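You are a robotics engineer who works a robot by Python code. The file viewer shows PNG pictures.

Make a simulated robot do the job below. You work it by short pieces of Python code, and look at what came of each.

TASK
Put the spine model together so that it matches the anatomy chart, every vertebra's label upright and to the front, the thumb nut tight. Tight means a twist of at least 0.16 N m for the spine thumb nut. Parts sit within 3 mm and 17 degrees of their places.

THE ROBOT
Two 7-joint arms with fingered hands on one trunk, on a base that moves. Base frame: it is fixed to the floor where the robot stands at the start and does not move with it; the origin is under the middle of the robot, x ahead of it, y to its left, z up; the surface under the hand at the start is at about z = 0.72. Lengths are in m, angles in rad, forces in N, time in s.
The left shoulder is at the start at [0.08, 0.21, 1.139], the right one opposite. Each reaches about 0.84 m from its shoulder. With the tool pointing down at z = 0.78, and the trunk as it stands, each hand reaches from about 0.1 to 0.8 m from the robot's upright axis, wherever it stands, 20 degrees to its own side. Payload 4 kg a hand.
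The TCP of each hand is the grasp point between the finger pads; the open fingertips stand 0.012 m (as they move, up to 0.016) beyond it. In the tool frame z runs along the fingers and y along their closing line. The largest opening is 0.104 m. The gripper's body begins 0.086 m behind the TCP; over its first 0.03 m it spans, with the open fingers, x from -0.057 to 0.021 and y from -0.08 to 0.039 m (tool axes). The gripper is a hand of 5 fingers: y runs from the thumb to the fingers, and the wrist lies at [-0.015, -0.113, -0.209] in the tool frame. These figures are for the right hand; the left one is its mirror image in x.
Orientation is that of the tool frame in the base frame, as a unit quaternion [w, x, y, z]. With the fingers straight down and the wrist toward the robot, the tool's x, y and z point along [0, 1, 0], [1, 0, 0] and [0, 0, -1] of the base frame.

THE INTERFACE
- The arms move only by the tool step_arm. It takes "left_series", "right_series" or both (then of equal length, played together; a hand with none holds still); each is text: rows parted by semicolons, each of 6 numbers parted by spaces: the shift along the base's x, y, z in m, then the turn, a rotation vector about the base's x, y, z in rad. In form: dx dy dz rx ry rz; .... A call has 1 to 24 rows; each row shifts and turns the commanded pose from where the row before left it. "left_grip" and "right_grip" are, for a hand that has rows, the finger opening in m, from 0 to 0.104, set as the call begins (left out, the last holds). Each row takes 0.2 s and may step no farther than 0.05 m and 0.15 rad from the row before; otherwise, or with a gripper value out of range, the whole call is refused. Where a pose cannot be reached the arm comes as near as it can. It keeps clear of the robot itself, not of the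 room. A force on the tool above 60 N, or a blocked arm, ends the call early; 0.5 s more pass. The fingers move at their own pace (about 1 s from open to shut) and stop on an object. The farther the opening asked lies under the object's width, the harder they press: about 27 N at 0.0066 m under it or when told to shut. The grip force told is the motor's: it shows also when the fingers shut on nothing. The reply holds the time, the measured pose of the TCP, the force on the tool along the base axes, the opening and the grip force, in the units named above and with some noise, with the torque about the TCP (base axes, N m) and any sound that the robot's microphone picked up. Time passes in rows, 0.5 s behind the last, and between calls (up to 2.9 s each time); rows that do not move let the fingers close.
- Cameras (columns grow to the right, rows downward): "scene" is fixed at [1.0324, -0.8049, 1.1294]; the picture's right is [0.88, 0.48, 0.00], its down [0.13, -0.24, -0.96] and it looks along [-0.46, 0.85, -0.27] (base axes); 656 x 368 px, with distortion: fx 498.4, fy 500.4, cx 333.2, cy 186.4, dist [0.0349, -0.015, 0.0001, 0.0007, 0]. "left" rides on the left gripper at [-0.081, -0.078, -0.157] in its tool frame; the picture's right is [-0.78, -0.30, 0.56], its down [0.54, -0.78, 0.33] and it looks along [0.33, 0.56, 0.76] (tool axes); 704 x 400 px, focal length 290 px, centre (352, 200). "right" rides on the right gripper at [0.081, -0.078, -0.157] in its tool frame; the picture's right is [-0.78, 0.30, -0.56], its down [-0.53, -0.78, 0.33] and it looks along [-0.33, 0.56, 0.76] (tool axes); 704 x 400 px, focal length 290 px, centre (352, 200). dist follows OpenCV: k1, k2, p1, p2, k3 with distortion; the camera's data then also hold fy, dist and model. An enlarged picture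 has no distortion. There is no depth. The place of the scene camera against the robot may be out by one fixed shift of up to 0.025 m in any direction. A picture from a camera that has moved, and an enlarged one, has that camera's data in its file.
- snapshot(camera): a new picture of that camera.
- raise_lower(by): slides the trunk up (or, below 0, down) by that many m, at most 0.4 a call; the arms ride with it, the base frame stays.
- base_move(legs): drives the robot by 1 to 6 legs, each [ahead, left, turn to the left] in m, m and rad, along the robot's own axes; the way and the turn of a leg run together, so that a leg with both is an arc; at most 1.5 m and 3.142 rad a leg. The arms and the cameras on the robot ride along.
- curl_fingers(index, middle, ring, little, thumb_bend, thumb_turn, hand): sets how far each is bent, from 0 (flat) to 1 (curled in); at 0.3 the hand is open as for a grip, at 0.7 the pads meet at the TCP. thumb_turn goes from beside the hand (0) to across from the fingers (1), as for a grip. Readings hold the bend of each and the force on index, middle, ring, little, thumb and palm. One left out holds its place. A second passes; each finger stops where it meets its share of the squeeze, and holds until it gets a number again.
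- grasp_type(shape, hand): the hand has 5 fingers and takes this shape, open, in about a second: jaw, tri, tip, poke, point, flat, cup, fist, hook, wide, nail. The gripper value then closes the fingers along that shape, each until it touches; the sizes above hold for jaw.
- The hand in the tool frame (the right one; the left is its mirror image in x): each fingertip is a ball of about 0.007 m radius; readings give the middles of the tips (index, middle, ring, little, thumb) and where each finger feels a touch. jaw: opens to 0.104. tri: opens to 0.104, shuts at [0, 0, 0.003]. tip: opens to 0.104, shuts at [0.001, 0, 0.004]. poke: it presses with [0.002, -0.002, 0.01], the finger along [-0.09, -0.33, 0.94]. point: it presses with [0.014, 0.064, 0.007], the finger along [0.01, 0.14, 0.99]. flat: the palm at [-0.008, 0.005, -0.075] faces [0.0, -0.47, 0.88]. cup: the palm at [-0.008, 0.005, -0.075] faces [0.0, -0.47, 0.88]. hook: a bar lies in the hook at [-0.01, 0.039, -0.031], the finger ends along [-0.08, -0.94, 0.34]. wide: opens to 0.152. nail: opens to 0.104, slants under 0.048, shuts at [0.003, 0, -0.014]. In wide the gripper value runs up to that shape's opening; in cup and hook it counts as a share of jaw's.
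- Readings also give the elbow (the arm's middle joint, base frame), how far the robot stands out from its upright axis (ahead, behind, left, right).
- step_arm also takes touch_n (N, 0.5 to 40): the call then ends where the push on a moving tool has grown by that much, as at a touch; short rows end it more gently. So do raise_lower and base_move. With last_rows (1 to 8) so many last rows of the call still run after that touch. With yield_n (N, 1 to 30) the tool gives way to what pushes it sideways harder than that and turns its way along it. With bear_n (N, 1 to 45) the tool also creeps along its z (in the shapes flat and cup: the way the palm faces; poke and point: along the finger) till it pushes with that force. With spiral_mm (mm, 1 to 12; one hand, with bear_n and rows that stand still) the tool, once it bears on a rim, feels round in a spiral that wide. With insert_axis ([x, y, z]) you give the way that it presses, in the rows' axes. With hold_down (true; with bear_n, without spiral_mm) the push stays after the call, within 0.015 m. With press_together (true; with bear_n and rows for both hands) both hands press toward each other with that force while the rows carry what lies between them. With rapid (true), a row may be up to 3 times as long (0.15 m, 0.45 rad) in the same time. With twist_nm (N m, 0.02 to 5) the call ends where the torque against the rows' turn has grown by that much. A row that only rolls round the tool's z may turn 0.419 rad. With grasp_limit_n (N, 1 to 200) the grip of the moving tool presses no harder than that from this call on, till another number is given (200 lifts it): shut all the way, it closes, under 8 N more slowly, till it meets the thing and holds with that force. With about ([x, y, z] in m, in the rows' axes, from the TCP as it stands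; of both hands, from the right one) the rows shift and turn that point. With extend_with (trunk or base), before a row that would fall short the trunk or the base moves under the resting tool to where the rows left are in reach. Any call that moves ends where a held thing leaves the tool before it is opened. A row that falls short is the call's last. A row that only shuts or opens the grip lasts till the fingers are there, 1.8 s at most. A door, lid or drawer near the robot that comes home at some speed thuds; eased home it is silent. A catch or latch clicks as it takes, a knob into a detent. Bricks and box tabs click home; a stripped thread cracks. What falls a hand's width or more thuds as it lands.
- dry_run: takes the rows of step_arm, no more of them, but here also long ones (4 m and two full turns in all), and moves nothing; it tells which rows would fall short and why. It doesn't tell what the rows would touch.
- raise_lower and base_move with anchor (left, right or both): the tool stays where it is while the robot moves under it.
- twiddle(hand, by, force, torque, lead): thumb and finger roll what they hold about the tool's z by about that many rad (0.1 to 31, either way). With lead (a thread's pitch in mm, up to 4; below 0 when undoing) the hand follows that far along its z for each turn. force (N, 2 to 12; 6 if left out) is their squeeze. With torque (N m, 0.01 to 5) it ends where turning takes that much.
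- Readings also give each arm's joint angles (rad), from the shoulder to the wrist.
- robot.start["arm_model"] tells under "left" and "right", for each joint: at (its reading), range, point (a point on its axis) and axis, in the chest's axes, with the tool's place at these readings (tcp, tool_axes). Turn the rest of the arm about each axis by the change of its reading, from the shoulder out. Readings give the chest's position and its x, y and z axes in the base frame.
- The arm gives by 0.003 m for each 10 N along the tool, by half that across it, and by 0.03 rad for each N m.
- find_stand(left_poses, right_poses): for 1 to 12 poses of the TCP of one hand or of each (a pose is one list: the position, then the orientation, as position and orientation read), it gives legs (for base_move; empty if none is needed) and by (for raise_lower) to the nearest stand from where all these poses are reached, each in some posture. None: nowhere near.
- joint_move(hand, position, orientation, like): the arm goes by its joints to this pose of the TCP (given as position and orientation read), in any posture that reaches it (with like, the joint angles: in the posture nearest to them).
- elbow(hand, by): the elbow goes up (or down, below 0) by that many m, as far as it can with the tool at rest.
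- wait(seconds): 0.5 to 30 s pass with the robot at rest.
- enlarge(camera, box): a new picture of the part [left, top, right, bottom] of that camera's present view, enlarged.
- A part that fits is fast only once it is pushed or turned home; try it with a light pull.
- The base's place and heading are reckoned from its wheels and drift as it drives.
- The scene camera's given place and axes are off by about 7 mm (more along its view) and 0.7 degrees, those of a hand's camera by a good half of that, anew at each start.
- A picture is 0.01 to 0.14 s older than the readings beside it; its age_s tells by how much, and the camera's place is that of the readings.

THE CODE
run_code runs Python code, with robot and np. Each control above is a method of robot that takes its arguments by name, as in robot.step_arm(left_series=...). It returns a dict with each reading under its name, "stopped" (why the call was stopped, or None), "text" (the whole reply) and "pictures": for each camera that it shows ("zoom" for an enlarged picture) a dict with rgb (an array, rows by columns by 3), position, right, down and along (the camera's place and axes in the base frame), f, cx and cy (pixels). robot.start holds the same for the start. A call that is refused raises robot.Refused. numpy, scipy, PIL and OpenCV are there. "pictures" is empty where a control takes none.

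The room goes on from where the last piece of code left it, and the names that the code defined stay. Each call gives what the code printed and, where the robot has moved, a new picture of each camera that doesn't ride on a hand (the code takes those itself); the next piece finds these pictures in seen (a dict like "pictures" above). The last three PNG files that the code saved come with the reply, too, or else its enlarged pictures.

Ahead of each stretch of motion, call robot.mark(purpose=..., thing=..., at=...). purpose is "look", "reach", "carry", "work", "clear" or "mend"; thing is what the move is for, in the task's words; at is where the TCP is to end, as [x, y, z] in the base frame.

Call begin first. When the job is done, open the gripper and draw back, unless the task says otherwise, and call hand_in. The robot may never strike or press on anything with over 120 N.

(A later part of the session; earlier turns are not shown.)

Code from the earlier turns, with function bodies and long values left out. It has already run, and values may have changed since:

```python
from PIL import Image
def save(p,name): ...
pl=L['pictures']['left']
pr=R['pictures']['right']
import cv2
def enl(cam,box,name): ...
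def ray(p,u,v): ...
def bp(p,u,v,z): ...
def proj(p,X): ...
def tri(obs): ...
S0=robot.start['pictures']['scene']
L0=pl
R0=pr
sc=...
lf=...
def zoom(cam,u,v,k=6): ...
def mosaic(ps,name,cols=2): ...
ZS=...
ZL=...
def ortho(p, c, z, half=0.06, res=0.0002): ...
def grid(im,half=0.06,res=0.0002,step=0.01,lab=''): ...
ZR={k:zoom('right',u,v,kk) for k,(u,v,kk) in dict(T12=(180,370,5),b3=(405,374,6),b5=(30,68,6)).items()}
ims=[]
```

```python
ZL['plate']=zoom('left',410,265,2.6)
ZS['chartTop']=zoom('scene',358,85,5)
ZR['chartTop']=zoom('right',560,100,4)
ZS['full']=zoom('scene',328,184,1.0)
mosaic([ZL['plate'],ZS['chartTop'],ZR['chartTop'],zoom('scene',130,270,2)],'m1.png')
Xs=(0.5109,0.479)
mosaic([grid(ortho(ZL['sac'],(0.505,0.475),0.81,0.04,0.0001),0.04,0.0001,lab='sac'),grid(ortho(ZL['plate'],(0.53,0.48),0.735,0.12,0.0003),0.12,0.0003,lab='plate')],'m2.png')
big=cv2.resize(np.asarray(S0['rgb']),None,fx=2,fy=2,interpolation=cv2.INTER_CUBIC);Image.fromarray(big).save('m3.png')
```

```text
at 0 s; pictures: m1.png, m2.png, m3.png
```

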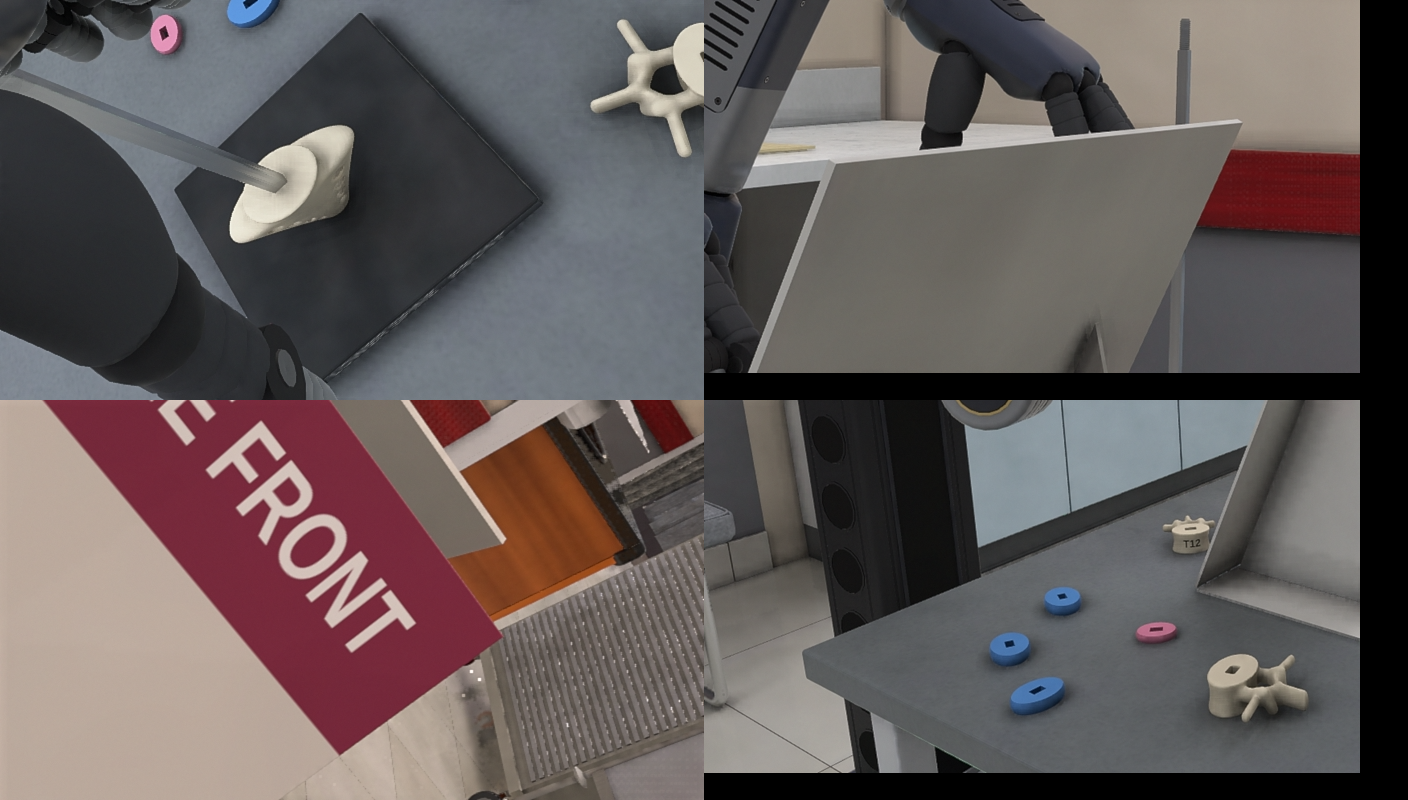

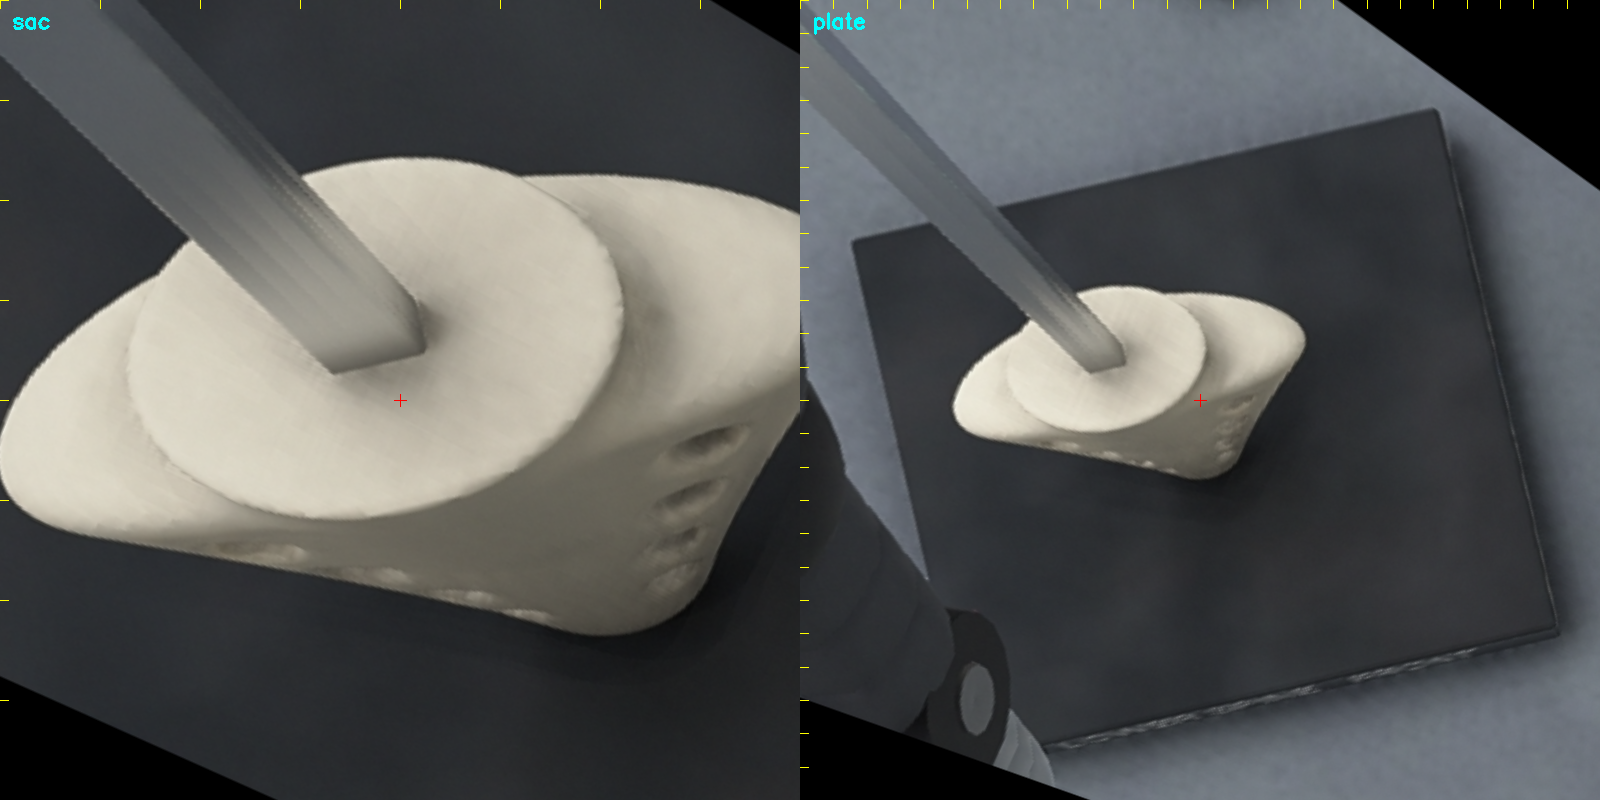

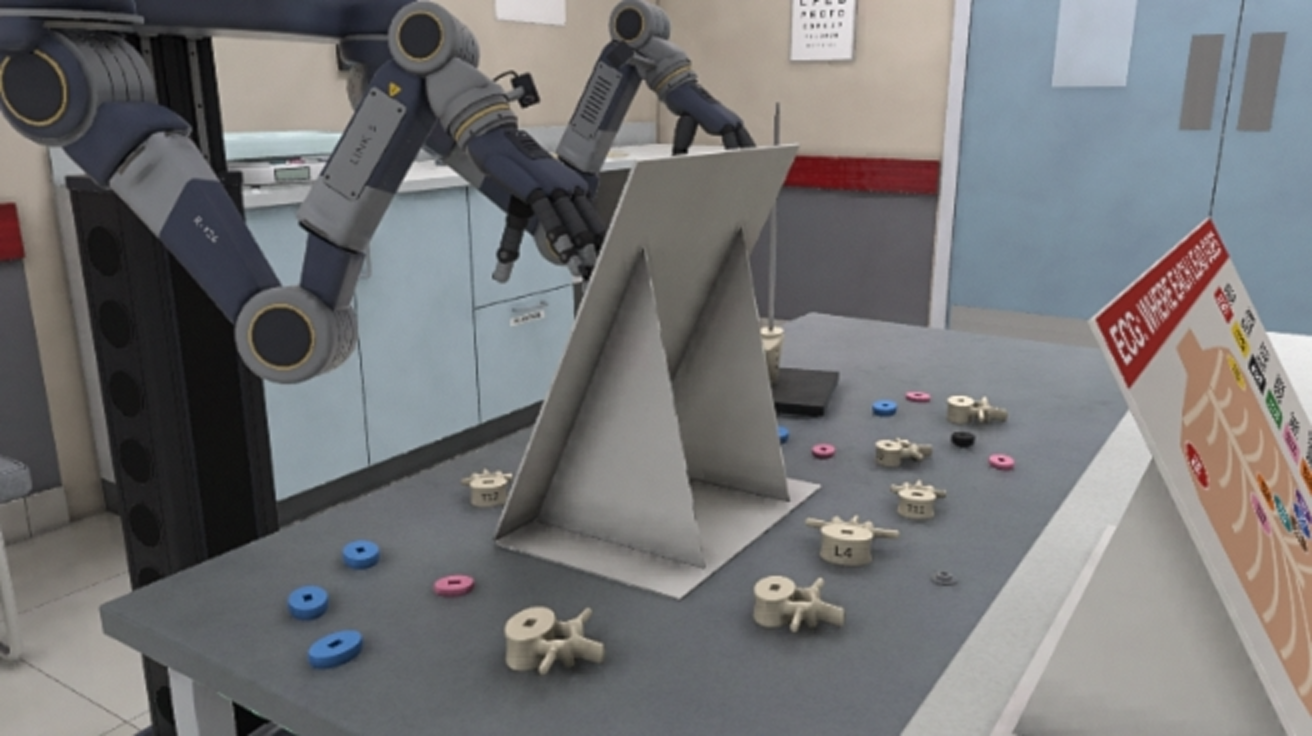

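```python
src=r'''
import numpy as np
from scipy.spatial.transform import Rotation as Rot
def skew(a): return np.array([[0,-a[2],a[1]],[a[2],0,-a[0]],[-a[1],a[0],0]])
def rod(a,t):
    K=skew(a); return np.eye(3)+np.sin(t)*K+(1-np.cos(t))*K@K
class Arm:
    def __init__(s,m):
        s.q0=np.array(m['at']);s.rng=np.array(m['range']);s.P=np.array(m['point']);s.A=np.array(m['axis']);s.A/=np.linalg.norm(s.A,axis=1)[:,None]
        s.tcp=np.array(m['tcp']);U,_,V=np.linalg.svd(np.array(m['tool_axes']).T);s.R0=U@V
    def fk(s,q):
        R=np.eye(3);t=np.zeros(3);Ps=[];As=[]
        for i in range(7):
            Ps.append(R@s.P[i]+t);As.append(R@s.A[i])
            Ri=rod(s.A[i],q[i]-s.q0[i]);t=t+R@(s.P[i]-Ri@s.P[i]);R=R@Ri
        return R@s.tcp+t,R@s.R0,np.array(Ps),np.array(As)
'''
exec(src)
AM={h:Arm(robot.start['arm_model'][h]) for h in ('left','right')}
for h in AM:
    a=AM[h];p,R,Ps,As=a.fk(np.zeros(7));print(h,p,'\n',R,'\n',Ps,'\n',As)
    p,R,Ps,As=a.fk(a.q0);print('wrist in tool',R.T@(Ps[5]-p),'axis7',R.T@As[6],'axis6',R.T@As[5])
# chart top corners
print(tri([(ZS['chartTop'],833-704,162),(ZR['chartTop'],502,635-400)]))
print(bp(ZS['chartTop'],1242-704,121,1.05))
```

```text
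left [ 0.0439  0.1946 -0.835 ] 
 [[ 0.      0.8001 -0.5999]
 [ 1.      0.0007  0.001 ]
 [ 0.0013 -0.5999 -0.8001]] 
 [[ 0.0771  0.2084  0.0706]
 [ 0.0772  0.2086  0.0006]
 [ 0.0774  0.2087 -0.0895]
 [ 0.0579  0.2089 -0.2995]
 [ 0.0781  0.2091 -0.3954]
 [ 0.0786  0.2093 -0.5995]
 [ 0.0788  0.2094 -0.6695]] 
 [[-0.0024 -0.0013  1.    ]
 [ 0.     -1.     -0.0013]
 [-0.0023 -0.0012  1.    ]
 [-0.0001 -1.     -0.0012]
 [-0.0024 -0.0013  1.    ]
 [-0.0001 -1.     -0.0013]
 [-0.0024 -0.0012  1.    ]]
wrist in tool [ 0.015  -0.1135 -0.2093] axis7 [ 0.     -0.6018 -0.7986] axis6 [-0.9951  0.0792 -0.0597]
right [ 0.0441 -0.1954 -0.8356] 
 [[ 0.0002  0.8001 -0.5999]
 [ 1.      0.0006  0.0011]
 [ 0.0013 -0.5999 -0.8001]] 
 [[ 0.0771 -0.2116  0.07  ]
 [ 0.0772 -0.2115  0.    ]
 [ 0.0774 -0.2113 -0.09  ]
 [ 0.0579 -0.2111 -0.3001]
 [ 0.0782 -0.211  -0.3961]
 [ 0.0787 -0.2106 -0.6001]
 [ 0.079  -0.2106 -0.6701]] 
 [[ 0.0024  0.0013 -1.    ]
 [ 0.     -1.     -0.0013]
 [ 0.0024  0.0013 -1.    ]
 [-0.     -1.     -0.0013]
 [ 0.0023  0.0013 -1.    ]
 [-0.0001 -1.     -0.0013]
 [ 0.0024  0.0013 -1.    ]]
wrist in tool [-0.015  -0.1135 -0.2092] axis7 [0.     0.6017 0.7987] axis6 [-0.9257  0.3021 -0.2276]
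(array([ 0.6483, -0.1378,  1.0802]), [0.004969489017081388, 0.00496948901708145])
[0.5005 0.5817 1.05  ]
at 0 s; pictures: none, as the robot has not moved
```

```python
from scipy.optimize import least_squares
from scipy.ndimage import map_coordinates, gaussian_filter
def model_pts(a,b,hw,hh,n=72,m=7,hole=True):
    # local: u = AP axis (towards spinous), v = lateral ; a lateral semi axis, b AP semi axis
    t=np.linspace(0,2*np.pi,n,endpoint=False)
    P=[np.stack([b*np.cos(t),a*np.sin(t)],1)];N=[np.stack([np.cos(t)/b,np.sin(t)/a],1)];K=[np.zeros(n,int)]
    if hole:
        s=np.linspace(-.7,.7,m)
        for sg in (1,-1):
            P+=[np.stack([np.full(m,sg*hh),s*hw],1),np.stack([s*hh,np.full(m,sg*hw)],1)]
            N+=[np.tile([sg,0.],(m,1)),np.tile([0.,sg],(m,1))];K+=[np.ones(m,int)]*2
    P=np.vstack(P);N=np.vstack(N);N/=np.linalg.norm(N,axis=1)[:,None]
    return P,N,np.concatenate(K)
def to3(P,x,y,z,phi,Rm=None):
    c,s=np.cos(phi),np.sin(phi)
    Q=np.stack([c*P[:,0]-s*P[:,1],s*P[:,0]+c*P[:,1],np.zeros(len(P))],1)
    if Rm is not None: Q=Q@Rm.T
    return Q+np.array([x,y,z])
def fit_top(p,x,y,z,phi,a,b,hw=0.0058,hh=0.0039,free=('x','y','phi','a','b','hw','hh'),ranges=(0.003,0.002,0.001,0.0006,0.0004),coarse=0.0,phir=0.0,Rm=None,hole=True):
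    img=np.asarray(p['rgb']).astype(float);g=gaussian_filter(img,(1.0,1.0,0))
    g=np.log(g+25)
    H,W=img.shape[:2]
    def samp(uv):
        return np.stack([map_coordinates(g[...,c],[uv[...,1]-.5,uv[...,0]-.5],order=1,mode='nearest') for c in range(3)],-1)
    st=dict(x=x,y=y,z=z,phi=phi,a=a,b=b,hw=hw,hh=hh)
    def geo(s,off=0):
        P,N,K=model_pts(s['a'],s['b'],s['hw'],s['hh'],hole=hole)
        return P,N,K
    if coarse>0:
        P,N,K=geo(st);best=(-1e9,)
        sg=np.where(K==0,1.,-1.)
        for dphi in (np.arange(-phir,phir+1e-6,np.radians(5)) if phir>0 else [0]):
            Xi=to3(P-N*0.0006,0,0,0,phi+dphi,Rm);Xo=to3(P+N*0.0006,0,0,0,phi+dphi,Rm)
            d=np.arange(-coarse,coarse+1e-9,0.0006);dx,dy=[q.ravel() for q in np.meshgrid(d,d)]
            C=np.stack([x+dx,y+dy,np.full(len(dx),z)],1)
            ui=proj(p,(C[:,None]+Xi[None]).reshape(-1,3));uo=proj(p,(C[:,None]+Xo[None]).reshape(-1,3))
            df=(samp(ui)-samp(uo)).reshape(len(C),len(P),3)
            sc=np.minimum(np.abs(df).max(-1),0.25)*np.where((df.mean(-1)*sg>-0.05),1,0.3)
            sc=sc.sum(1);i=sc.argmax()
            if sc[i]>best[0]: best=(sc[i],C[i,0],C[i,1],phi+dphi)
        st['x'],st['y'],st['phi']=best[1:]
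    for rg in ranges:
        P,N,K=geo(st);offs=np.linspace(-rg,rg,41)
        Q=(P[:,None]+offs[None,:,None]*N[:,None]).reshape(-1,2)
        uv=proj(p,to3(Q,st['x'],st['y'],st['z'],st['phi'],Rm)).reshape(len(P),41,2)
        v=samp(uv);dv=np.gradient(v,axis=1);mag=np.linalg.norm(dv,axis=-1)*np.exp(-0.5*(offs/rg/0.9)**2)
        i=mag[:,1:-1].argmax(1)+1;ar=np.arange(len(P))
        m0,m1,m2=mag[ar,i-1],mag[ar,i],mag[ar,i+1];fr=np.clip(0.5*(m0-m2)/(m0-2*m1+m2-1e-12),-.5,.5)
        tuv=uv[ar,i]+fr[:,None]*(uv[ar,i+1]-uv[ar,i-1])/2
        ok=(tuv[:,0]>2)&(tuv[:,0]<W-2)&(tuv[:,1]>2)&(tuv[:,1]<H-2)
        w=np.sqrt(np.minimum(m1/np.median(m1),1.0))*ok
        T=np.stack([-N[:,1],N[:,0]],1)
        ta=proj(p,to3(P+T*1e-4,st['x'],st['y'],st['z'],st['phi'],Rm))-proj(p,to3(P,st['x'],st['y'],st['z'],st['phi'],Rm))
        pxm=np.median(np.linalg.norm(ta,axis=1))/1e-4
        ni=np.stack([ta[:,1],-ta[:,0]],1);ni/=np.linalg.norm(ni,axis=1)[:,None]
        def res(v):
            s=dict(st);s.update(zip(free,v));P2,_,_=geo(s)
            return w*((proj(p,to3(P2,s['x'],s['y'],s['z'],s['phi'],Rm))-tuv)*ni).sum(1)
        r=least_squares(res,[st[k] for k in free],loss='cauchy',f_scale=max(0.7,rg*pxm*0.15),x_scale=[0.05 if k=='phi' else 0.001 for k in free])
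        st.update(zip(free,r.x))
    st['med']=float(np.median(np.abs(r.fun[ok])));st['uv']=proj(p,[st['x'],st['y'],st['z']])[0]
    P,N,K=geo(st);o=np.asarray(p['rgb']).copy()
    for q in proj(p,to3(P,st['x'],st['y'],st['z'],st['phi'],Rm)): cv2.circle(o,(int(q[0]*16-8),int(q[1]*16-8)),16,(0,255,0),-1,cv2.LINE_AA,4)
    st['im']=o
    return st
def show(st): return 'x %.4f y %.4f z %.4f phi %.1f 2a %.1f 2b %.1f hole %.1f x %.1f med %.2f'%(st['x'],st['y'],st['z'],np.degrees(st['phi']),2e3*st['a'],2e3*st['b'],2e3*st['hw'],2e3*st['hh'],st['med'])
def crop(st,h=110):
    u,v=st['uv'].astype(int);im=cv2.copyMakeBorder(st['im'],300,300,300,300,cv2.BORDER_CONSTANT);return im[v+300-h:v+300+h,u+300-int(h*1.3):u+300+int(h*1.3)]
VD={'L5':(48,35,.028),'L4':(46.5,34,.028),'L3':(45,33,.027),'L2':(43,32,.027),'L1':(41,31,.026),'T12':(38,30,.024),'T11':(36,29,.023),'T10':(34,28,.022),'T9':(32,27,.021)}
SP={'L5':11,'L4':99,'L3':9,'L2':5,'L1':83.5,'T12':128,'T11':103,'T10':42,'T9':161.6}
sc['L5']=(265,311);sc['L2']=(387,293);lf['L1']=lf['vC'];lf['T9']=lf['vD']
rt={'T12':(202,372),'b3':(405,374),'b5':(15,71)}
FIT={};ims=[]
for cam,P0,tab in (('scene',S0,sc),('left',L0,lf),('right',R0,rt)):
    for k,(u,v) in tab.items():
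        if k in VD:
            a,b,h=VD[k];a/=2e3;b/=2e3;phi=np.radians(SP[k]);phir=np.radians(5)
        elif k[0]=='b': a,b,h=.0205,.015,.009;phi=0;phir=np.pi/2
        elif k[0]=='p': a,b,h=.017,.0125,.006;phi=0;phir=np.pi/2
        else: continue
        z=0.72+h+(-0.011 if cam=='scene' else 0)
        p=zoom(cam,u,v);X=bp(P0,u,v,z)
        st=fit_top(p,X[0],X[1],z,phi,a,b,coarse=0.012 if cam=='scene' else 0.008,phir=phir,ranges=(0.002,0.0015,0.001,0.0008));st['p']=p
        FIT[cam,k]=st;print(cam,k,show(st));c=crop(st).copy();cv2.putText(c,k,(4,20),0,.7,(255,255,0),2);ims.append(c)
mosaic(ims,'m1.png',6)
```

```text
scene b1 x 0.3807 y -0.1959 z 0.7180 phi 59.1 2a 41.4 2b 30.2 hole 10.3 x 6.8 med 0.04
scene b2 x 0.4077 y -0.2828 z 0.7180 phi 56.1 2a 41.4 2b 30.3 hole 10.5 x 6.9 med 0.04
scene b3 x 0.4826 y -0.3244 z 0.7180 phi -8.5 2a 41.4 2b 30.3 hole 10.8 x 6.6 med 0.06
scene p1 x 0.4946 y -0.2002 z 0.7150 phi -51.8 2a 32.7 2b 25.5 hole 10.8 x 6.8 med 0.04
scene T12 x 0.4057 y -0.0382 z 0.7330 phi 131.5 2a 38.5 2b 29.7 hole 11.2 x 6.8 med 0.07
scene L4 x 0.7721 y 0.0342 z 0.7370 phi 107.6 2a 45.6 2b 32.6 hole 12.7 x 6.2 med 0.12
scene T11 x 0.8051 y 0.1630 z 0.7320 phi 89.2 2a 35.4 2b 28.7 hole 13.4 x 7.2 med 0.13
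scene T10 x 0.7401 y 0.2763 z 0.7310 phi 43.7 2a 34.3 2b 28.1 hole 10.2 x 7.1 med 0.05
scene L3 x 0.7772 y 0.4733 z 0.7360 phi 8.4 2a 45.2 2b 32.6 hole 10.3 x 6.9 med 0.05
scene p2 x 0.6637 y 0.2700 z 0.7150 phi 5.0 2a 33.1 2b 25.5 hole 9.8 x 6.6 med 0.04
scene p3 x 0.8563 y 0.3347 z 0.7150 phi 22.6 2a 32.7 2b 25.7 hole 10.6 x 6.6 med 0.04
scene p4 x 0.7059 y 0.5382 z 0.7150 phi 87.4 2a 32.3 2b 26.1 hole 10.3 x 6.1 med 0.03
scene b4 x 0.6811 y 0.4623 z 0.7180 phi 2.1 2a 41.7 2b 30.0 hole 9.9 x 6.5 med 0.02
scene b5 x 0.5935 y 0.2928 z 0.7180 phi 14.4 2a 41.9 2b 30.0 hole 12.3 x 7.0 med 0.09
scene L5 x 0.6169 y -0.2560 z 0.7370 phi 11.2 2a 50.5 2b 35.2 hole 9.4 x 6.8 med 0.11
scene L2 x 0.7588 y -0.1133 z 0.7360 phi 5.7 2a 43.1 2b 32.2 hole 9.6 x 7.1 med 0.09
left T11 x 0.8055 y 0.1620 z 0.7430 phi 102.0 2a 37.2 2b 29.2 hole 10.5 x 6.9 med 0.11
left T10 x 0.7378 y 0.2935 z 0.7420 phi 44.9 2a 34.5 2b 28.4 hole 10.7 x 7.3 med 0.18
left L3 x 0.7735 y 0.4966 z 0.7470 phi 10.8 2a 45.5 2b 33.8 hole 11.0 x 7.1 med 0.15
left p2 x 0.6643 y 0.2809 z 0.7260 phi 5.5 2a 32.8 2b 25.9 hole 10.8 x 6.7 med 0.10
left p3 x 0.8584 y 0.3471 z 0.7260 phi 24.1 2a 32.8 2b 26.1 hole 10.7 x 6.4 med 0.06
left p4 x 0.7047 y 0.5562 z 0.7260 phi -90.7 2a 33.0 2b 26.1 hole 10.6 x 6.7 med 0.06
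left b4 x 0.6800 y 0.4781 z 0.7290 phi 1.7 2a 41.9 2b 30.5 hole 10.8 x 6.6 med 0.05
left b5 x 0.5927 y 0.3048 z 0.7290 phi 16.8 2a 41.7 2b 30.5 hole 10.9 x 6.8 med 0.09
left L1 x 0.4813 y 0.2677 z 0.7460 phi 79.5 2a 41.1 2b 31.2 hole 10.9 x 7.1 med 0.20
left T9 x 0.3931 y 0.2465 z 0.7410 phi 162.9 2a 32.4 2b 27.3 hole 11.0 x 7.1 med 0.21
right T12 x 0.3966 y -0.0295 z 0.7440 phi 132.0 2a 38.6 2b 30.1 hole 11.2 x 7.2 med 0.25
right b3 x 0.4805 y -0.3250 z 0.7290 phi -7.5 2a 41.7 2b 30.4 hole 10.7 x 6.8 med 0.07
right b5 x 0.5891 y 0.3018 z 0.7290 phi 16.5 2a 41.9 2b 30.5 hole 11.0 x 6.9 med 0.09
at 0 s; pictures: m1.png
```

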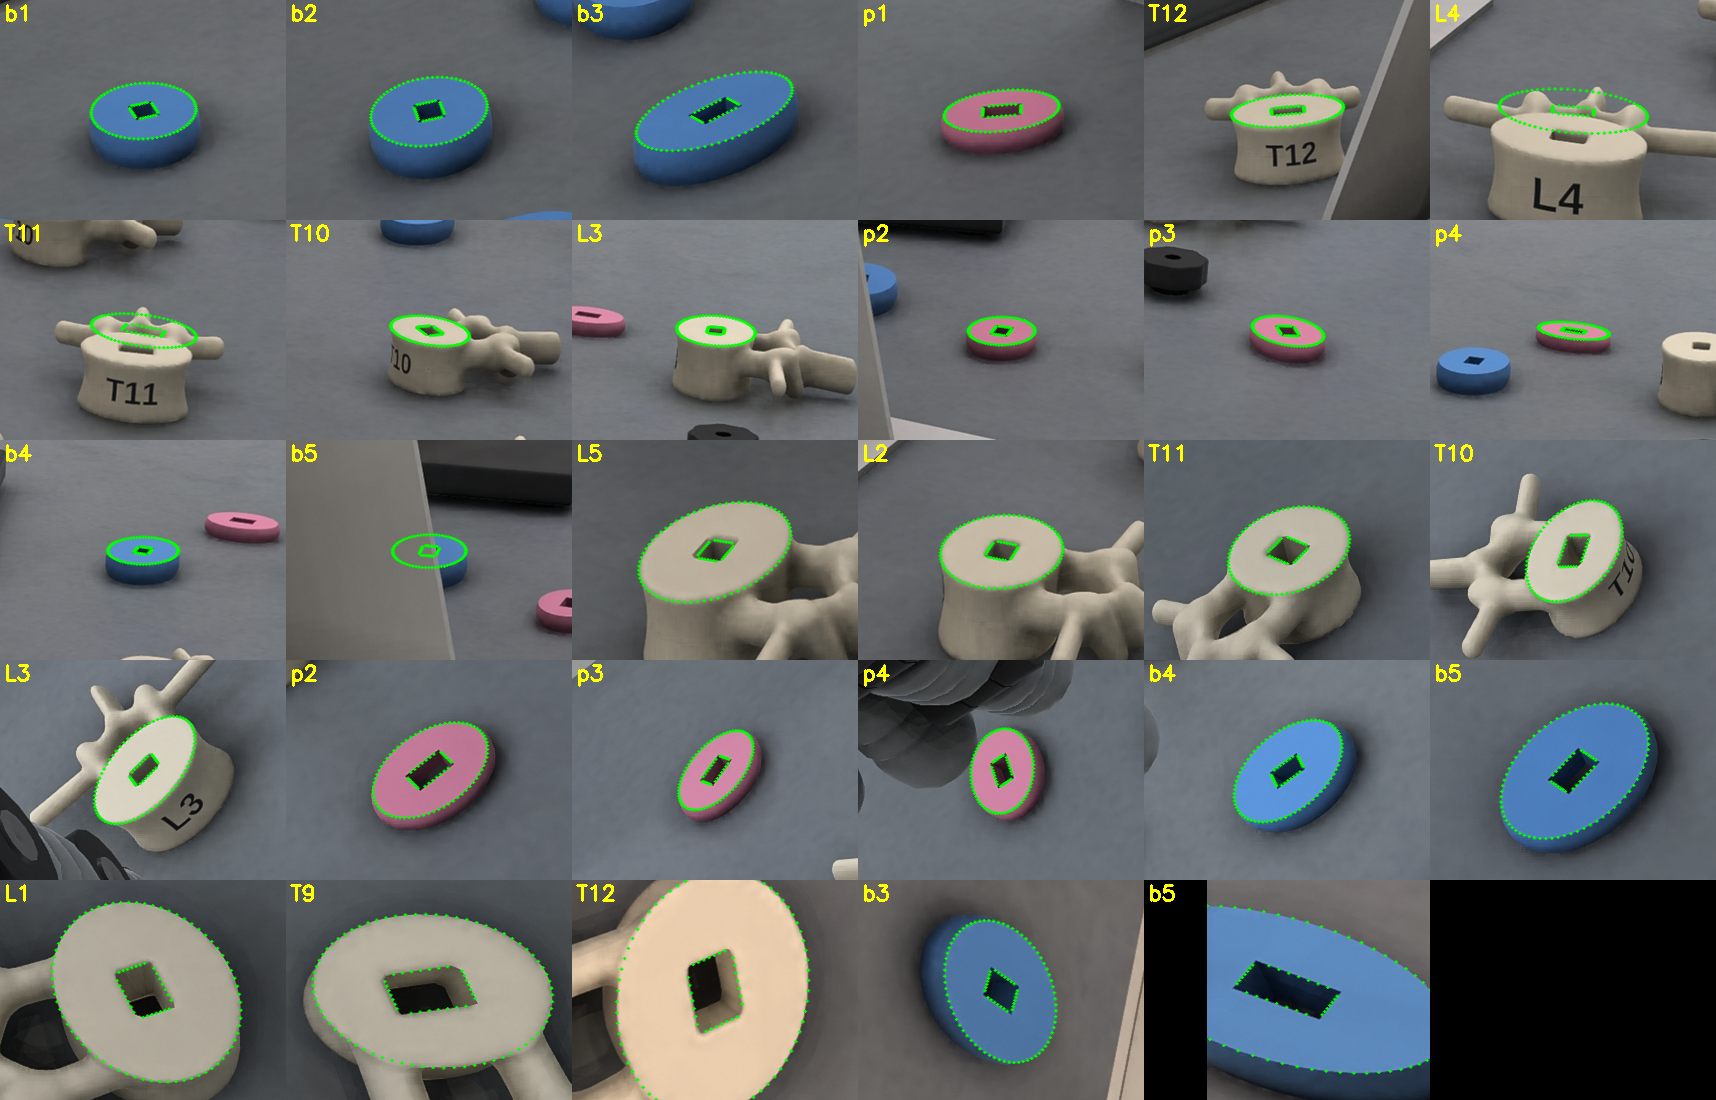

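```python
ps=[robot.snapshot(camera='left') for i in range(6)]
print(ps[0].keys())
for r in ps:
    p=r['pictures']['left'];print(p['position'],p['along'],p['right'],p['age_s'])
print(repr(ps[0]['pictures']['left']['position'][0]))
print(robot.start['left_position'],robot.start['left_orientation'])
z1=zoom('left',392,350,6);z2=zoom('left',325,183,6);z3=zoom('right',322,355,6);z4=zoom('scene',388,62,6)
big=cv2.resize(np.asarray(z4['rgb'])[80:200,270:390],None,fx=5,fy=5,interpolation=cv2.INTER_CUBIC)
mosaic([z1,z2,z3,zoom('left',385,120,6)],'m1.png');Image.fromarray(big).save('m2.png')
```

```text
dict_keys(['stopped', 'text', 'taken', 'pictures'])
[0.3623 0.3302 1.1697] [ 0.5547  0.3347 -0.7618] [-0.2963 -0.7761 -0.5567] 0.103
[0.3623 0.3302 1.1697] [ 0.5547  0.3347 -0.7618] [-0.2963 -0.7761 -0.5567] 0.103
[0.3623 0.3302 1.1697] [ 0.5547  0.3347 -0.7618] [-0.2963 -0.7761 -0.5567] 0.103
[0.3623 0.3302 1.1697] [ 0.5547  0.3347 -0.7618] [-0.2963 -0.7761 -0.5567] 0.103
[0.3623 0.3302 1.1697] [ 0.5547  0.3347 -0.7618] [-0.2963 -0.7761 -0.5567] 0.103
[0.3623 0.3302 1.1697] [ 0.5547  0.3347 -0.7618] [-0.2963 -0.7761 -0.5567] 0.103
np.float64(0.3623)
[0.439, 0.4108, 1.0129] [-0.001, 0.707, 0.707, 0.0]
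at 0 s; pictures: m1.png, m2.png
```

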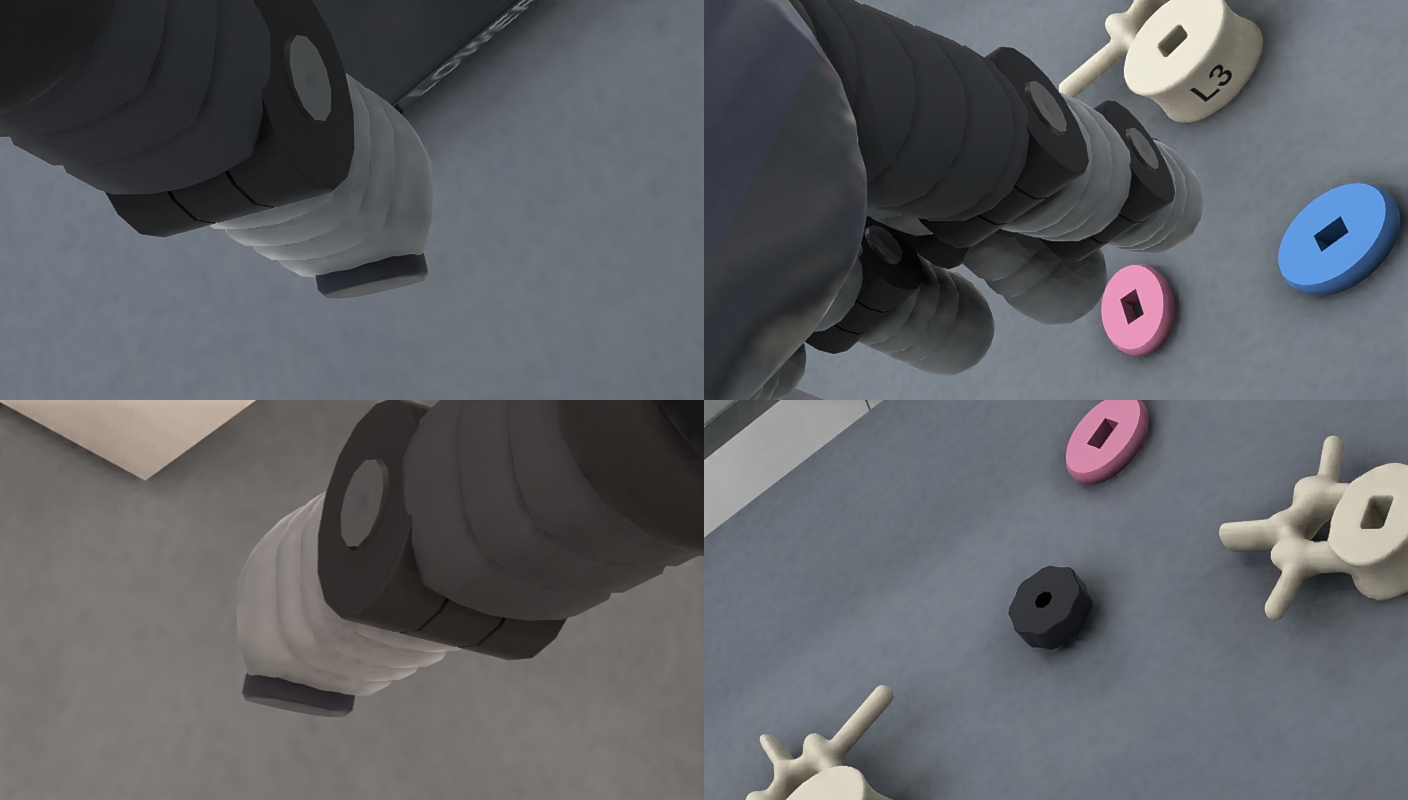

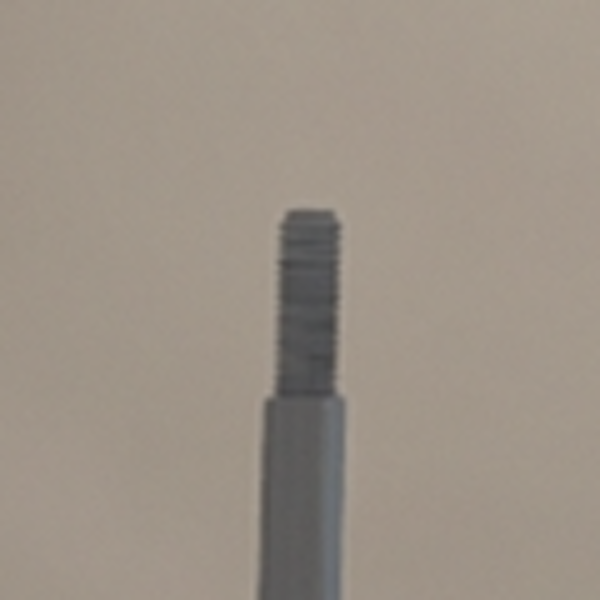

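```python
for k,ph in (('L4',99),('T11',102)):
    st=FIT['scene',k];p=st['p'];a,b,h=VD[k];z=0.72+h-0.011
    X=bp(p,st['uv'][0]-5,st['uv'][1]+(25 if k=='L4' else 19),z)
    s2=fit_top(p,X[0],X[1],z,np.radians(ph),a/2e3,b/2e3,coarse=0.004,ranges=(0.002,0.0015,0.001,0.0008));s2['p']=p;FIT['scene',k]=s2;print(k,show(s2))
def corr(p,c):
    # c: 6-vector, rotation and shift in the camera's own axes
    M=np.stack([p['right'],p['down'],p['along']],1);U,_,V=np.linalg.svd(M);M=U@V
    M2=M@Rot.from_rotvec(c[:3]).as_matrix()
    q=dict(p);q['position']=np.array(p['position'])+M@c[3:];q['right'],q['down'],q['along']=M2.T
    return q
OBS=[]  # cam, picture, id, uv, sigma(px)
for (cam,k),st in FIT.items():
    if (cam,k) in (('scene','b5'),): continue
    OBS.append((cam,st['p'],k,st['uv'],0.6))
# sacrum top
p=ZL['sac'];X=bp(p,335,595-400,0.812);s1=fit_top(p,X[0],X[1],0.812,np.radians(12.7),0.025,0.018,coarse=0.004,hole=False,free=('x','y','phi','a','b'));print(show(s1));OBS.append(('left',p,'sac',s1['uv'],1.0))
OBS.append(('scene',ZS['sac'],'sac',np.array([957-656,470-373.]),1.5))
OBS.append(('scene',z4,'tip',np.array([270+310/5,80+210/5]),1.0))
OBS.append(('scene',ZS['chartTop'],'chTR',np.array([829-704,161.]),1.5));OBS.append(('right',ZR['chartTop'],'chTR',np.array([502,235.]),2))
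OBS.append(('scene',ZS['chartTop'],'chTL',np.array([1238-704,120.]),1.5))
OBS.append(('scene',ZS['T12'],'chBR',np.array([338,347.]),3));OBS.append(('right',R0,'chBR',np.array([289,334.]),1))
OBS.append(('left',L0,'chBL',np.array([607,179.]),1));OBS.append(('right',R0,'chBL',np.array([47,205.]),1))
OBS.append(('scene',ZS['collar'],'collar',np.array([985-656,552-373.]),1.5))
OBS.append(('left',ZL['T10'],'nut',np.array([762-704,671-400.]),1.5));OBS.append(('scene',ZS['T11'],'nut',np.array([1126-656,3.]),1.5))
PT={k:np.array([st['x'],st['y'],st['z']]) for (c,k),st in FIT.items()}
PT.update(sac=np.array([.511,.478,.812]),tip=np.array([.511,.478,1.13]),chTR=np.array([.64,-.13,1.08]),chTL=np.array([.66,.17,1.08]),chBR=np.array([.466,-.11,.725]),chBL=np.array([.485,.19,.725]),collar=np.array([.865,.02,.726]),nut=np.array([.805,.39,.732]))
CC={c:np.zeros(6) for c in ('scene','left','right')}
HT={k:v[2] for k,v in VD.items()}
def BA(extra=None,verbose=True):
    ids=sorted(set(o[2] for o in OBS));cams=['scene','left','right']
    x0=np.concatenate([CC[c] for c in cams]+[PT[k] for k in ids]+[[0.72,0.009,0.006]])
    def un(x): return {c:x[6*i:6*i+6] for i,c in enumerate(cams)},{k:x[18+3*i:21+3*i] for i,k in enumerate(ids)},x[-3:]
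    def res(x):
        C,P,(zt,hb,hp)=un(x);r=[]
        for cam,p,k,uv,s in OBS:
            q=corr(p,C[cam]);
            d=(P[k]-q['position'])@q['along']
            sg=s if cam=='scene' else np.hypot(s,0.0002*p['f']/d)
            r+=list((proj(q,P[k])[0]-uv)/sg)
        r+=list(C['scene'][:3]/0.008)+list(C['scene'][3:]/0.014)
        for c in ('left','right'): r+=list(C[c][:3]/0.005)+list(C[c][3:]/0.0028)
        for k in ids:
            if k[0]=='b' and k[1].isdigit(): r.append((P[k][2]-zt-hb)/0.0002)
            elif k[0]=='p' and k[1].isdigit(): r.append((P[k][2]-zt-hp)/0.0002)
            elif k in HT: r.append((P[k][2]-zt-HT[k])/0.0015)
        r+=[(zt-0.72)/0.004,(hb-0.009)/0.001,(hp-0.006)/0.001,(P['collar'][2]-zt-0.006)/0.001,(P['chTL'][2]-P['chTR'][2])/0.001]
        r+=list((P['tip'][:2]-P['sac'][:2])/0.0005)
        if extra: r+=extra(C,P,zt)
        return np.array(r)
    s=least_squares(res,x0,x_scale=0.003,loss='soft_l1')
    C,P,e=un(s.x);CC.update(C);PT.update(P)
    if verbose:
        print('cost',s.cost,'zt,hb,hp',e);[print(c,C[c]) for c in cams];[print(k,P[k]) for k in ids]
    return s
s=BA()
```

```text
L4 x 0.7771 y 0.0150 z 0.7370 phi 98.6 2a 47.6 2b 33.8 hole 10.9 x 6.8 med 0.08
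T11 x 0.8075 y 0.1452 z 0.7320 phi 101.3 2a 36.6 2b 29.4 hole 10.7 x 6.4 med 0.08
x 0.5104 y 0.4767 z 0.8120 phi 11.9 2a 49.6 2b 35.2 hole 11.6 x 7.8 med 0.11
cost 5.507301277250011 zt,hb,hp [0.7193 0.0102 0.0073]
scene [ 0.0052 -0.0015 -0.0008  0.0015 -0.0074 -0.0042]
left [ 0.0013  0.006   0.0023  0.0004  0.0005 -0.0022]
right [ 0.0009  0.001  -0.0015 -0.0006 -0.0013  0.0013]
L1 [0.4786 0.2644 0.7453]
L2 [ 0.7576 -0.1095  0.7463]
L3 [0.7726 0.4928 0.7452]
L4 [0.7754 0.0206 0.7473]
L5 [ 0.6157 -0.2537  0.7473]
T10 [0.7362 0.2892 0.7405]
T11 [0.8046 0.1564 0.7409]
T12 [ 0.3985 -0.0295  0.7418]
T9 [0.3899 0.2435 0.7403]
b1 [ 0.3791 -0.1943  0.7294]
b2 [ 0.407  -0.2821  0.7294]
b3 [ 0.4827 -0.324   0.7294]
b4 [0.6771 0.4739 0.7294]
b5 [0.5898 0.3012 0.7294]
chBL [0.4847 0.1874 0.7257]
chBR [ 0.468  -0.1116  0.7251]
chTL [0.6522 0.1815 1.087 ]
chTR [ 0.6351 -0.1221  1.087 ]
collar [0.8648 0.0254 0.7253]
nut [0.8    0.3881 0.7337]
p1 [ 0.494  -0.1991  0.7266]
p2 [0.661  0.2771 0.7266]
p3 [0.8546 0.3424 0.7266]
p4 [0.7017 0.5516 0.7265]
sac [0.5074 0.4729 0.8146]
tip [0.5073 0.4729 1.1239]
at 0 s; pictures: none, as the robot has not moved
```

```python
def Rz(a):
    a=np.asarray(a,float);c,s=np.cos(a),np.sin(a);o=np.zeros_like(a);l=o+1
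    return np.stack([np.stack([c,-s,o],-1),np.stack([s,c,o],-1),np.stack([o,o,l],-1)],-2)
def Ry(a):
    a=np.asarray(a,float);c,s=np.cos(a),np.sin(a);o=np.zeros_like(a);l=o+1
    return np.stack([np.stack([c,o,s],-1),np.stack([o,l,o],-1),np.stack([-s,o,c],-1)],-2)
def Rx(a): return Rot.from_rotvec([a,0,0]).as_matrix()
RT0=np.array([[0,0.7986,-0.6018],[1,0,0],[0,-0.6018,-0.7986]]);U,_,V=np.linalg.svd(RT0);RT0=U@V
SG={'left':1,'right':-1}
RNG=AM['left'].rng
def Rtool(h,psi,tilt,pitch=0.):
    # psi: heading of tool y; tilt: lean away from the index side; pitch>0 brings the wrist over the TCP
    R=Rz(np.radians(psi))@np.array([[0,1,0],[1,0,0],[0,0,-1.]])
    return R@Rx(np.radians(pitch))@Ry(-SG[h]*np.radians(tilt))
def shoulder(h,st):
    x,y,th,z=st; return np.array([x,y,0])+Rz(th)@np.array([0.0805,SG[h]*0.21+0.0035,z])
def fk(h,q,st):
    S=shoulder(h,st);R3=Rz(st[2])@Rz(SG[h]*q[0])@Ry(-q[1])@Rz(q[2]);E=S+R3@[-0.02,0,-0.3];R4=R3@Ry(-q[3]);W=E+R4@[0.02,0,-0.3]
    R=R4@Rz(q[4])@Ry(-q[5])@Rz(q[6])@RT0
    return W-R@np.array([SG[h]*0.015,-0.1135,-0.2093]),R,E,W
wrap=lambda a:(a+np.pi)%(2*np.pi)-np.pi
SW=np.radians(np.arange(-180,180,5.))
def ik(h,p,R,st,sw=SW):
    S=shoulder(h,st);W=p+R@np.array([SG[h]*0.015,-0.1135,-0.2093]);B=Rz(st[2])
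    w=B.T@(W-S);d=np.linalg.norm(w);Lk=np.hypot(.3,.02)
    if d>0.5990 or d<0.14: return None
    q4=2*np.arccos(d/2/Lk)-2*np.arctan(.02/.3)
    w0=np.array([-0.02,0,-0.3])+Ry(-q4)@[0.02,0,-0.3];u0=w0/d;u=w/d
    F0=np.stack([u0,[0,1.,0],np.cross(u0,[0,1.,0])],1)
    n=np.cross([0,0,1.],u);n/=np.linalg.norm(n);m=np.cross(u,n)
    nn=np.cos(sw)[:,None]*n+np.sin(sw)[:,None]*m
    F=np.stack([np.tile(u,(len(sw),1)),nn,np.cross(u,nn)],-1);R3=F@F0.T
    E=S+(B@R3)@np.array([-0.02,0,-0.3])
    R47=np.transpose(R3@Ry(-q4),(0,2,1))@(B.T@R@RT0.T)
    def zyz(M,s):
        b=s*np.arccos(np.clip(M[:,2,2],-1,1));return np.arctan2(s*M[:,1,2],s*M[:,0,2]),b,np.arctan2(s*M[:,2,1],-s*M[:,2,0])
    out=[]
    for s1 in (-1,1):
        a,b,c=zyz(R3,s1)
        for s2 in (1,-1):
            e,f,g=zyz(R47,s2)
            out.append(np.stack([SG[h]*a,-b,c,np.full(len(sw),q4),e,-f,g],1))
    Q=np.vstack(out);E=np.tile(E,(4,1));sws=np.tile(sw,4);br=np.repeat(np.arange(4),len(sw))
    mg=np.minimum(Q-RNG[:,0],RNG[:,1]-Q).min(1)
    return dict(Q=Q,E=E,W=W,S=S,sw=sws,mg=mg,br=br)
st0=(-0.0006,-0.0025,0,1.1388)
for h in ('left','right'):
    p,R,E,W=fk(h,robot.start[h+'_joint angles'],st0);print(p,robot.start[h+'_position'],E,robot.start[h+'_elbow']);
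    r=ik(h,p,R,st0);i=np.abs(r['Q']-robot.start[h+'_joint angles']).sum(1).argmin();print(r['Q'][i],np.degrees(r['sw'][i]),r['br'][i],r['mg'][i])
    ok=r['mg']>-0.02;print([(int(b),int(round(np.degrees(s)))) for b,s in zip(r['br'][ok],r['sw'][ok])])
print('left lean',Rtool('left',0,35)@[0.015,-0.1135,-0.2093],'pitch',Rtool('left',0,0,15)@[0.015,-0.1135,-0.2093])
def quat(R):
    x,y,z,w=Rot.from_matrix(R).as_quat();return [float(w),float(x),float(y),float(z)]
def Rq(q): return Rot.from_quat([q[1],q[2],q[3],q[0]]).as_matrix()
for X in (0.86,0.95,1.0,1.05):
    r=robot.find_stand(left_poses=[[X,0.4,0.73]+quat(Rtool('left',0,0))]);print(X,r['text'] if isinstance(r,dict) else r)
print('gusset',[bp(corr(S0,CC['scene']),u/2,v/2,0.724) for u,v in [(704,566),(790,500),(681,597),(820,486),(497,545)]])
print('table',[bp(corr(S0,CC['scene']),u/2,v/2,0.72) for u,v in [(103,606),(812,313),(1100,350),(905,730),(1125,415),(300,728),(520,430)]],[bp(corr(L0,CC['left']),u,v,0.72) for u,v in [(495,399),(703,360),(300,128),(455,15)]])
```

```text
[0.4371 0.4096 1.0119] [0.439, 0.4108, 1.0129] [0.197  0.4125 0.9489] [0.1977, 0.4115, 0.9488]
[ 0.9765  0.9383 -0.3162  1.829   0.755  -2.0365 -0.1246] 14.999999999999998 0 -0.029334314545749418
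[(0, -120), (0, -115), (0, -110), (0, -105), (0, -100), (0, -95), (0, -90), (0, -85), (0, -80), (0, -75), (0, -70), (0, -65), (0, 20), (0, 25), (0, 30), (0, 35), (0, 40), (0, 45), (0, 50), (0, 55), (0, 60), (0, 65), (0, 70), (0, 75), (0, 80), (0, 85), (0, 90), (0, 95), (0, 100), (0, 105), (0, 110), (0, 115), (0, 120), (1, -120), (1, -115), (1, -110), (1, -105), (1, -100), (1, -95), (1, -90), (1, -85), (1, -80), (1, -75), (1, -70), (1, -65), (1, 45), (1, 50), (1, 55), (1, 60), (1, 65), (1, 70), (1, 75), (1, 80), (1, 85), (1, 90), (1, 95), (1, 100), (1, 105), (1, 110), (1, 115), (2, 35), (2, 40), (2, 45), (3, 45)]
[ 0.4883 -0.0592  0.9686] [0.4918, -0.0334, 0.9675] [ 0.2663 -0.1378  0.9139] [0.2709, -0.1458, 0.9156]
[-0.3879  0.7976 -0.2434  1.81   -0.1496 -2.0171  0.4204] 10.0 0 -0.010014354746021858
[(0, -130), (0, -125), (0, -120), (0, -115), (0, -110), (0, -105), (0, -100), (0, -95), (0, -90), (0, -85), (0, -80), (0, -75), (0, -70), (0, -65), (0, -60), (0, -55), (0, -50), (0, -45), (0, -40), (0, -35), (0, -30), (0, -25), (0, -20), (0, -15), (0, -10), (0, -5), (0, 0), (0, 5), (0, 10), (0, 15), (0, 20), (0, 25), (0, 30), (0, 35), (0, 40), (0, 45), (0, 50), (0, 55), (0, 60), (0, 65), (0, 70), (0, 75), (0, 80), (0, 85), (0, 90), (0, 95), (0, 100), (0, 105), (0, 110), (0, 115), (0, 120), (0, 125), (0, 130), (1, -130), (1, -125), (1, -120), (1, -115), (1, -110), (1, -105), (1, -100), (1, -95), (1, -90), (1, -85), (1, -80), (1, -75), (1, -70), (1, -65), (1, -60), (1, -55), (1, -50), (1, -45), (1, -40), (1, -35), (1, -10), (1, -5), (1, 0), (1, 35), (1, 40), (1, 45), (1, 50), (1, 55), (1, 60), (1, 65), (1, 70), (1, 75), (1, 80), (1, 85), (1, 90), (1, 95), (1, 100), (1, 105), (1, 110), (1, 115), (1, 120), (1, 125), (1, 130)]
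left lean [-0.1135  0.1323  0.1628] pitch [-0.0555  0.015   0.2315]
0.86 legs: [[0.225, 0.075, 0.0]]
by: -0.1
0.95 legs: [[0.3, 0.15, 0.0]]
by: -0.1
1.0 legs: [[0.3, 0.15, 0.0], [0.0, 0.0, -0.262]]
by: -0.1
1.05 legs: [[0.3, 0.225, 0.0], [0.0, 0.0, -0.524]]
by: -0.1
gusset [array([ 0.6697, -0.0625,  0.724 ]), array([0.6816, 0.1177, 0.724 ]), array([ 0.6782, -0.1237,  0.724 ]), array([0.6958, 0.1699, 0.724 ]), array([ 0.4771, -0.1174,  0.724 ])]
table [array([ 0.2522, -0.3611,  0.72  ]), array([0.367, 1.024, 0.72 ]), array([0.8946, 0.9768, 0.72  ]), array([ 0.8945, -0.2076,  0.72  ]), array([0.963 , 0.6149, 0.72  ]), array([ 0.5307, -0.4025,  0.72  ]), array([0.2871, 0.1745, 0.72  ])] [array([0.3155, 0.4416, 0.72  ]), array([0.2941, 0.2417, 0.72  ]), array([0.9791, 0.5885, 0.72  ]), array([0.9268, 0.1561, 0.72  ])]
at 0 s; pictures: scene
```

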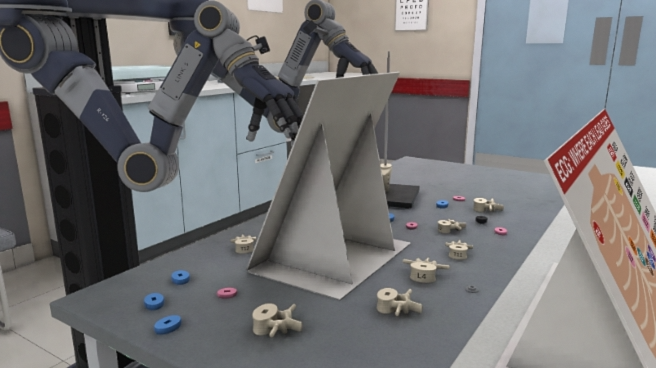

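```python
def fk(h,q,st):
    g=SG[h];S=shoulder(h,st);R3=Rz(st[2])@Rz(g*q[0])@Ry(-q[1])@Rz(g*q[2]);E=S+R3@[-0.02,0,-0.3];R4=R3@Ry(-q[3]);W=E+R4@[0.02,0,-0.3]
    R=R4@Rz(g*q[4])@Ry(-q[5])@Rz(g*q[6])@RT0
    return W-R@np.array([g*0.015,-0.1135,-0.2093]),R,E,W
def ik(h,p,R,st,sw=SW,brs=(0,1)):
    g=SG[h];S=shoulder(h,st);W=p+R@np.array([g*0.015,-0.1135,-0.2093]);B=Rz(st[2])
    w=B.T@(W-S);d=np.linalg.norm(w);Lk=np.hypot(.3,.02)
    if d>0.5990 or d<0.14: return None
    q4=2*np.arccos(d/2/Lk)-2*np.arctan(.02/.3)
    w0=np.array([-0.02,0,-0.3])+Ry(-q4)@[0.02,0,-0.3];u0=w0/d;u=w/d
    F0=np.stack([u0,[0,1.,0],np.cross(u0,[0,1.,0])],1)
    n=np.cross([0,0,1.],u);n/=np.linalg.norm(n);m=np.cross(u,n)
    nn=np.cos(sw)[:,None]*n+g*np.sin(sw)[:,None]*m
    F=np.stack([np.tile(u,(len(sw),1)),nn,np.cross(u,nn)],-1);R3=F@F0.T
    E=S+(B@R3)@np.array([-0.02,0,-0.3])
    R47=np.transpose(R3@Ry(-q4),(0,2,1))@(B.T@R@RT0.T)
    def zyz(M,s):
        b=s*np.arccos(np.clip(M[:,2,2],-1,1));return np.arctan2(s*M[:,1,2],s*M[:,0,2]),b,np.arctan2(s*M[:,2,1],-s*M[:,2,0])
    out=[]
    for bi in brs:
        s1=(-1,1)[bi//2];s2=(1,-1)[bi%2]
        a,b,c=zyz(R3,s1);e,f,gg=zyz(R47,s2)
        out.append(np.stack([g*a,-b,g*c,np.full(len(sw),q4),g*e,-f,g*gg],1))
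    Q=np.vstack(out);nb=len(brs);E=np.tile(E,(nb,1));sws=np.tile(sw,nb);br=np.repeat(brs,len(sw))
    M=np.minimum(Q-RNG[:,0],RNG[:,1]-Q);M[:,3]+=0.05
    return dict(Q=Q,E=E,W=W,S=S,sw=sws,mg=M.min(1),br=br,d=d)
for h in ('left','right'):
    p,R,E,W=fk(h,robot.start[h+'_joint angles'],st0);print(p,robot.start[h+'_position'],E,robot.start[h+'_elbow']);
    r=ik(h,p,R,st0);i=np.abs(r['Q']-robot.start[h+'_joint angles']).sum(1).argmin();print(r['Q'][i],np.degrees(r['sw'][i]),r['br'][i],r['mg'][i])
# obstacles as point clouds
from scipy.spatial import cKDTree
def quadpts(a,b,c,d,s=0.008):
    n=int(max(np.linalg.norm(b-a),np.linalg.norm(c-d))/s)+2;m=int(max(np.linalg.norm(d-a),np.linalg.norm(c-b))/s)+2
    u,v=np.meshgrid(np.linspace(0,1,n),np.linspace(0,1,m));u=u.ravel()[:,None];v=v.ravel()[:,None]
    return (1-v)*((1-u)*a+u*b)+v*((1-u)*d+u*c)
A=np.array
BL,BR,TL,TR=PT['chBL'],PT['chBR'],PT['chTL'],PT['chTR']
ch=[quadpts(BR,BL,TL,TR)]
for fr,back in ((0.19,A([.672,-.0625,.724])),(0.80,A([.683,.1177,.724]))):
    b0=BR+(BL-BR)*fr;t0=TR+(TL-TR)*fr;top=b0+(t0-b0)*0.75;ch.append(quadpts(b0,back,top,top))
CH=np.vstack(ch)
Sc=corr(S0,CC['scene'])
o=cv2.resize(np.asarray(S0['rgb']),None,fx=2,fy=2,interpolation=cv2.INTER_CUBIC)
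for q in proj(Sc,CH[::3])*2: cv2.circle(o,(int(q[0]),int(q[1])),1,(0,255,0),-1)
for h in ('left','right'):
    p,R,E,W=fk(h,robot.start[h+'_joint angles'],st0)
    for q in proj(Sc,[p,E,W,shoulder(h,st0)])*2: cv2.circle(o,(int(q[0]),int(q[1])),4,(255,0,0),-1)
Image.fromarray(o).save('m1.png')
mosaic([zoom('right',590,70,3),zoom('left',640,370,4),zoom('scene',90,310,3),zoom('scene',560,230,1.5)],'m2.png')
```

```text
[0.4371 0.4096 1.0119] [0.439, 0.4108, 1.0129] [0.197  0.4125 0.9489] [0.1977, 0.4115, 0.9488]
[ 0.9765  0.9383 -0.3162  1.829   0.755  -2.0365 -0.1246] 14.999999999999998 0 -0.029334314545749418
[ 0.4899 -0.0337  0.9685] [0.4918, -0.0334, 0.9675] [ 0.2689 -0.1449  0.9139] [0.2709, -0.1458, 0.9156]
[-0.3041  0.7976 -0.2434  1.81   -0.1496 -2.0171  0.4204] 10.0 0 -0.010014354746021858
at 0 s; pictures: m1.png, m2.png
```

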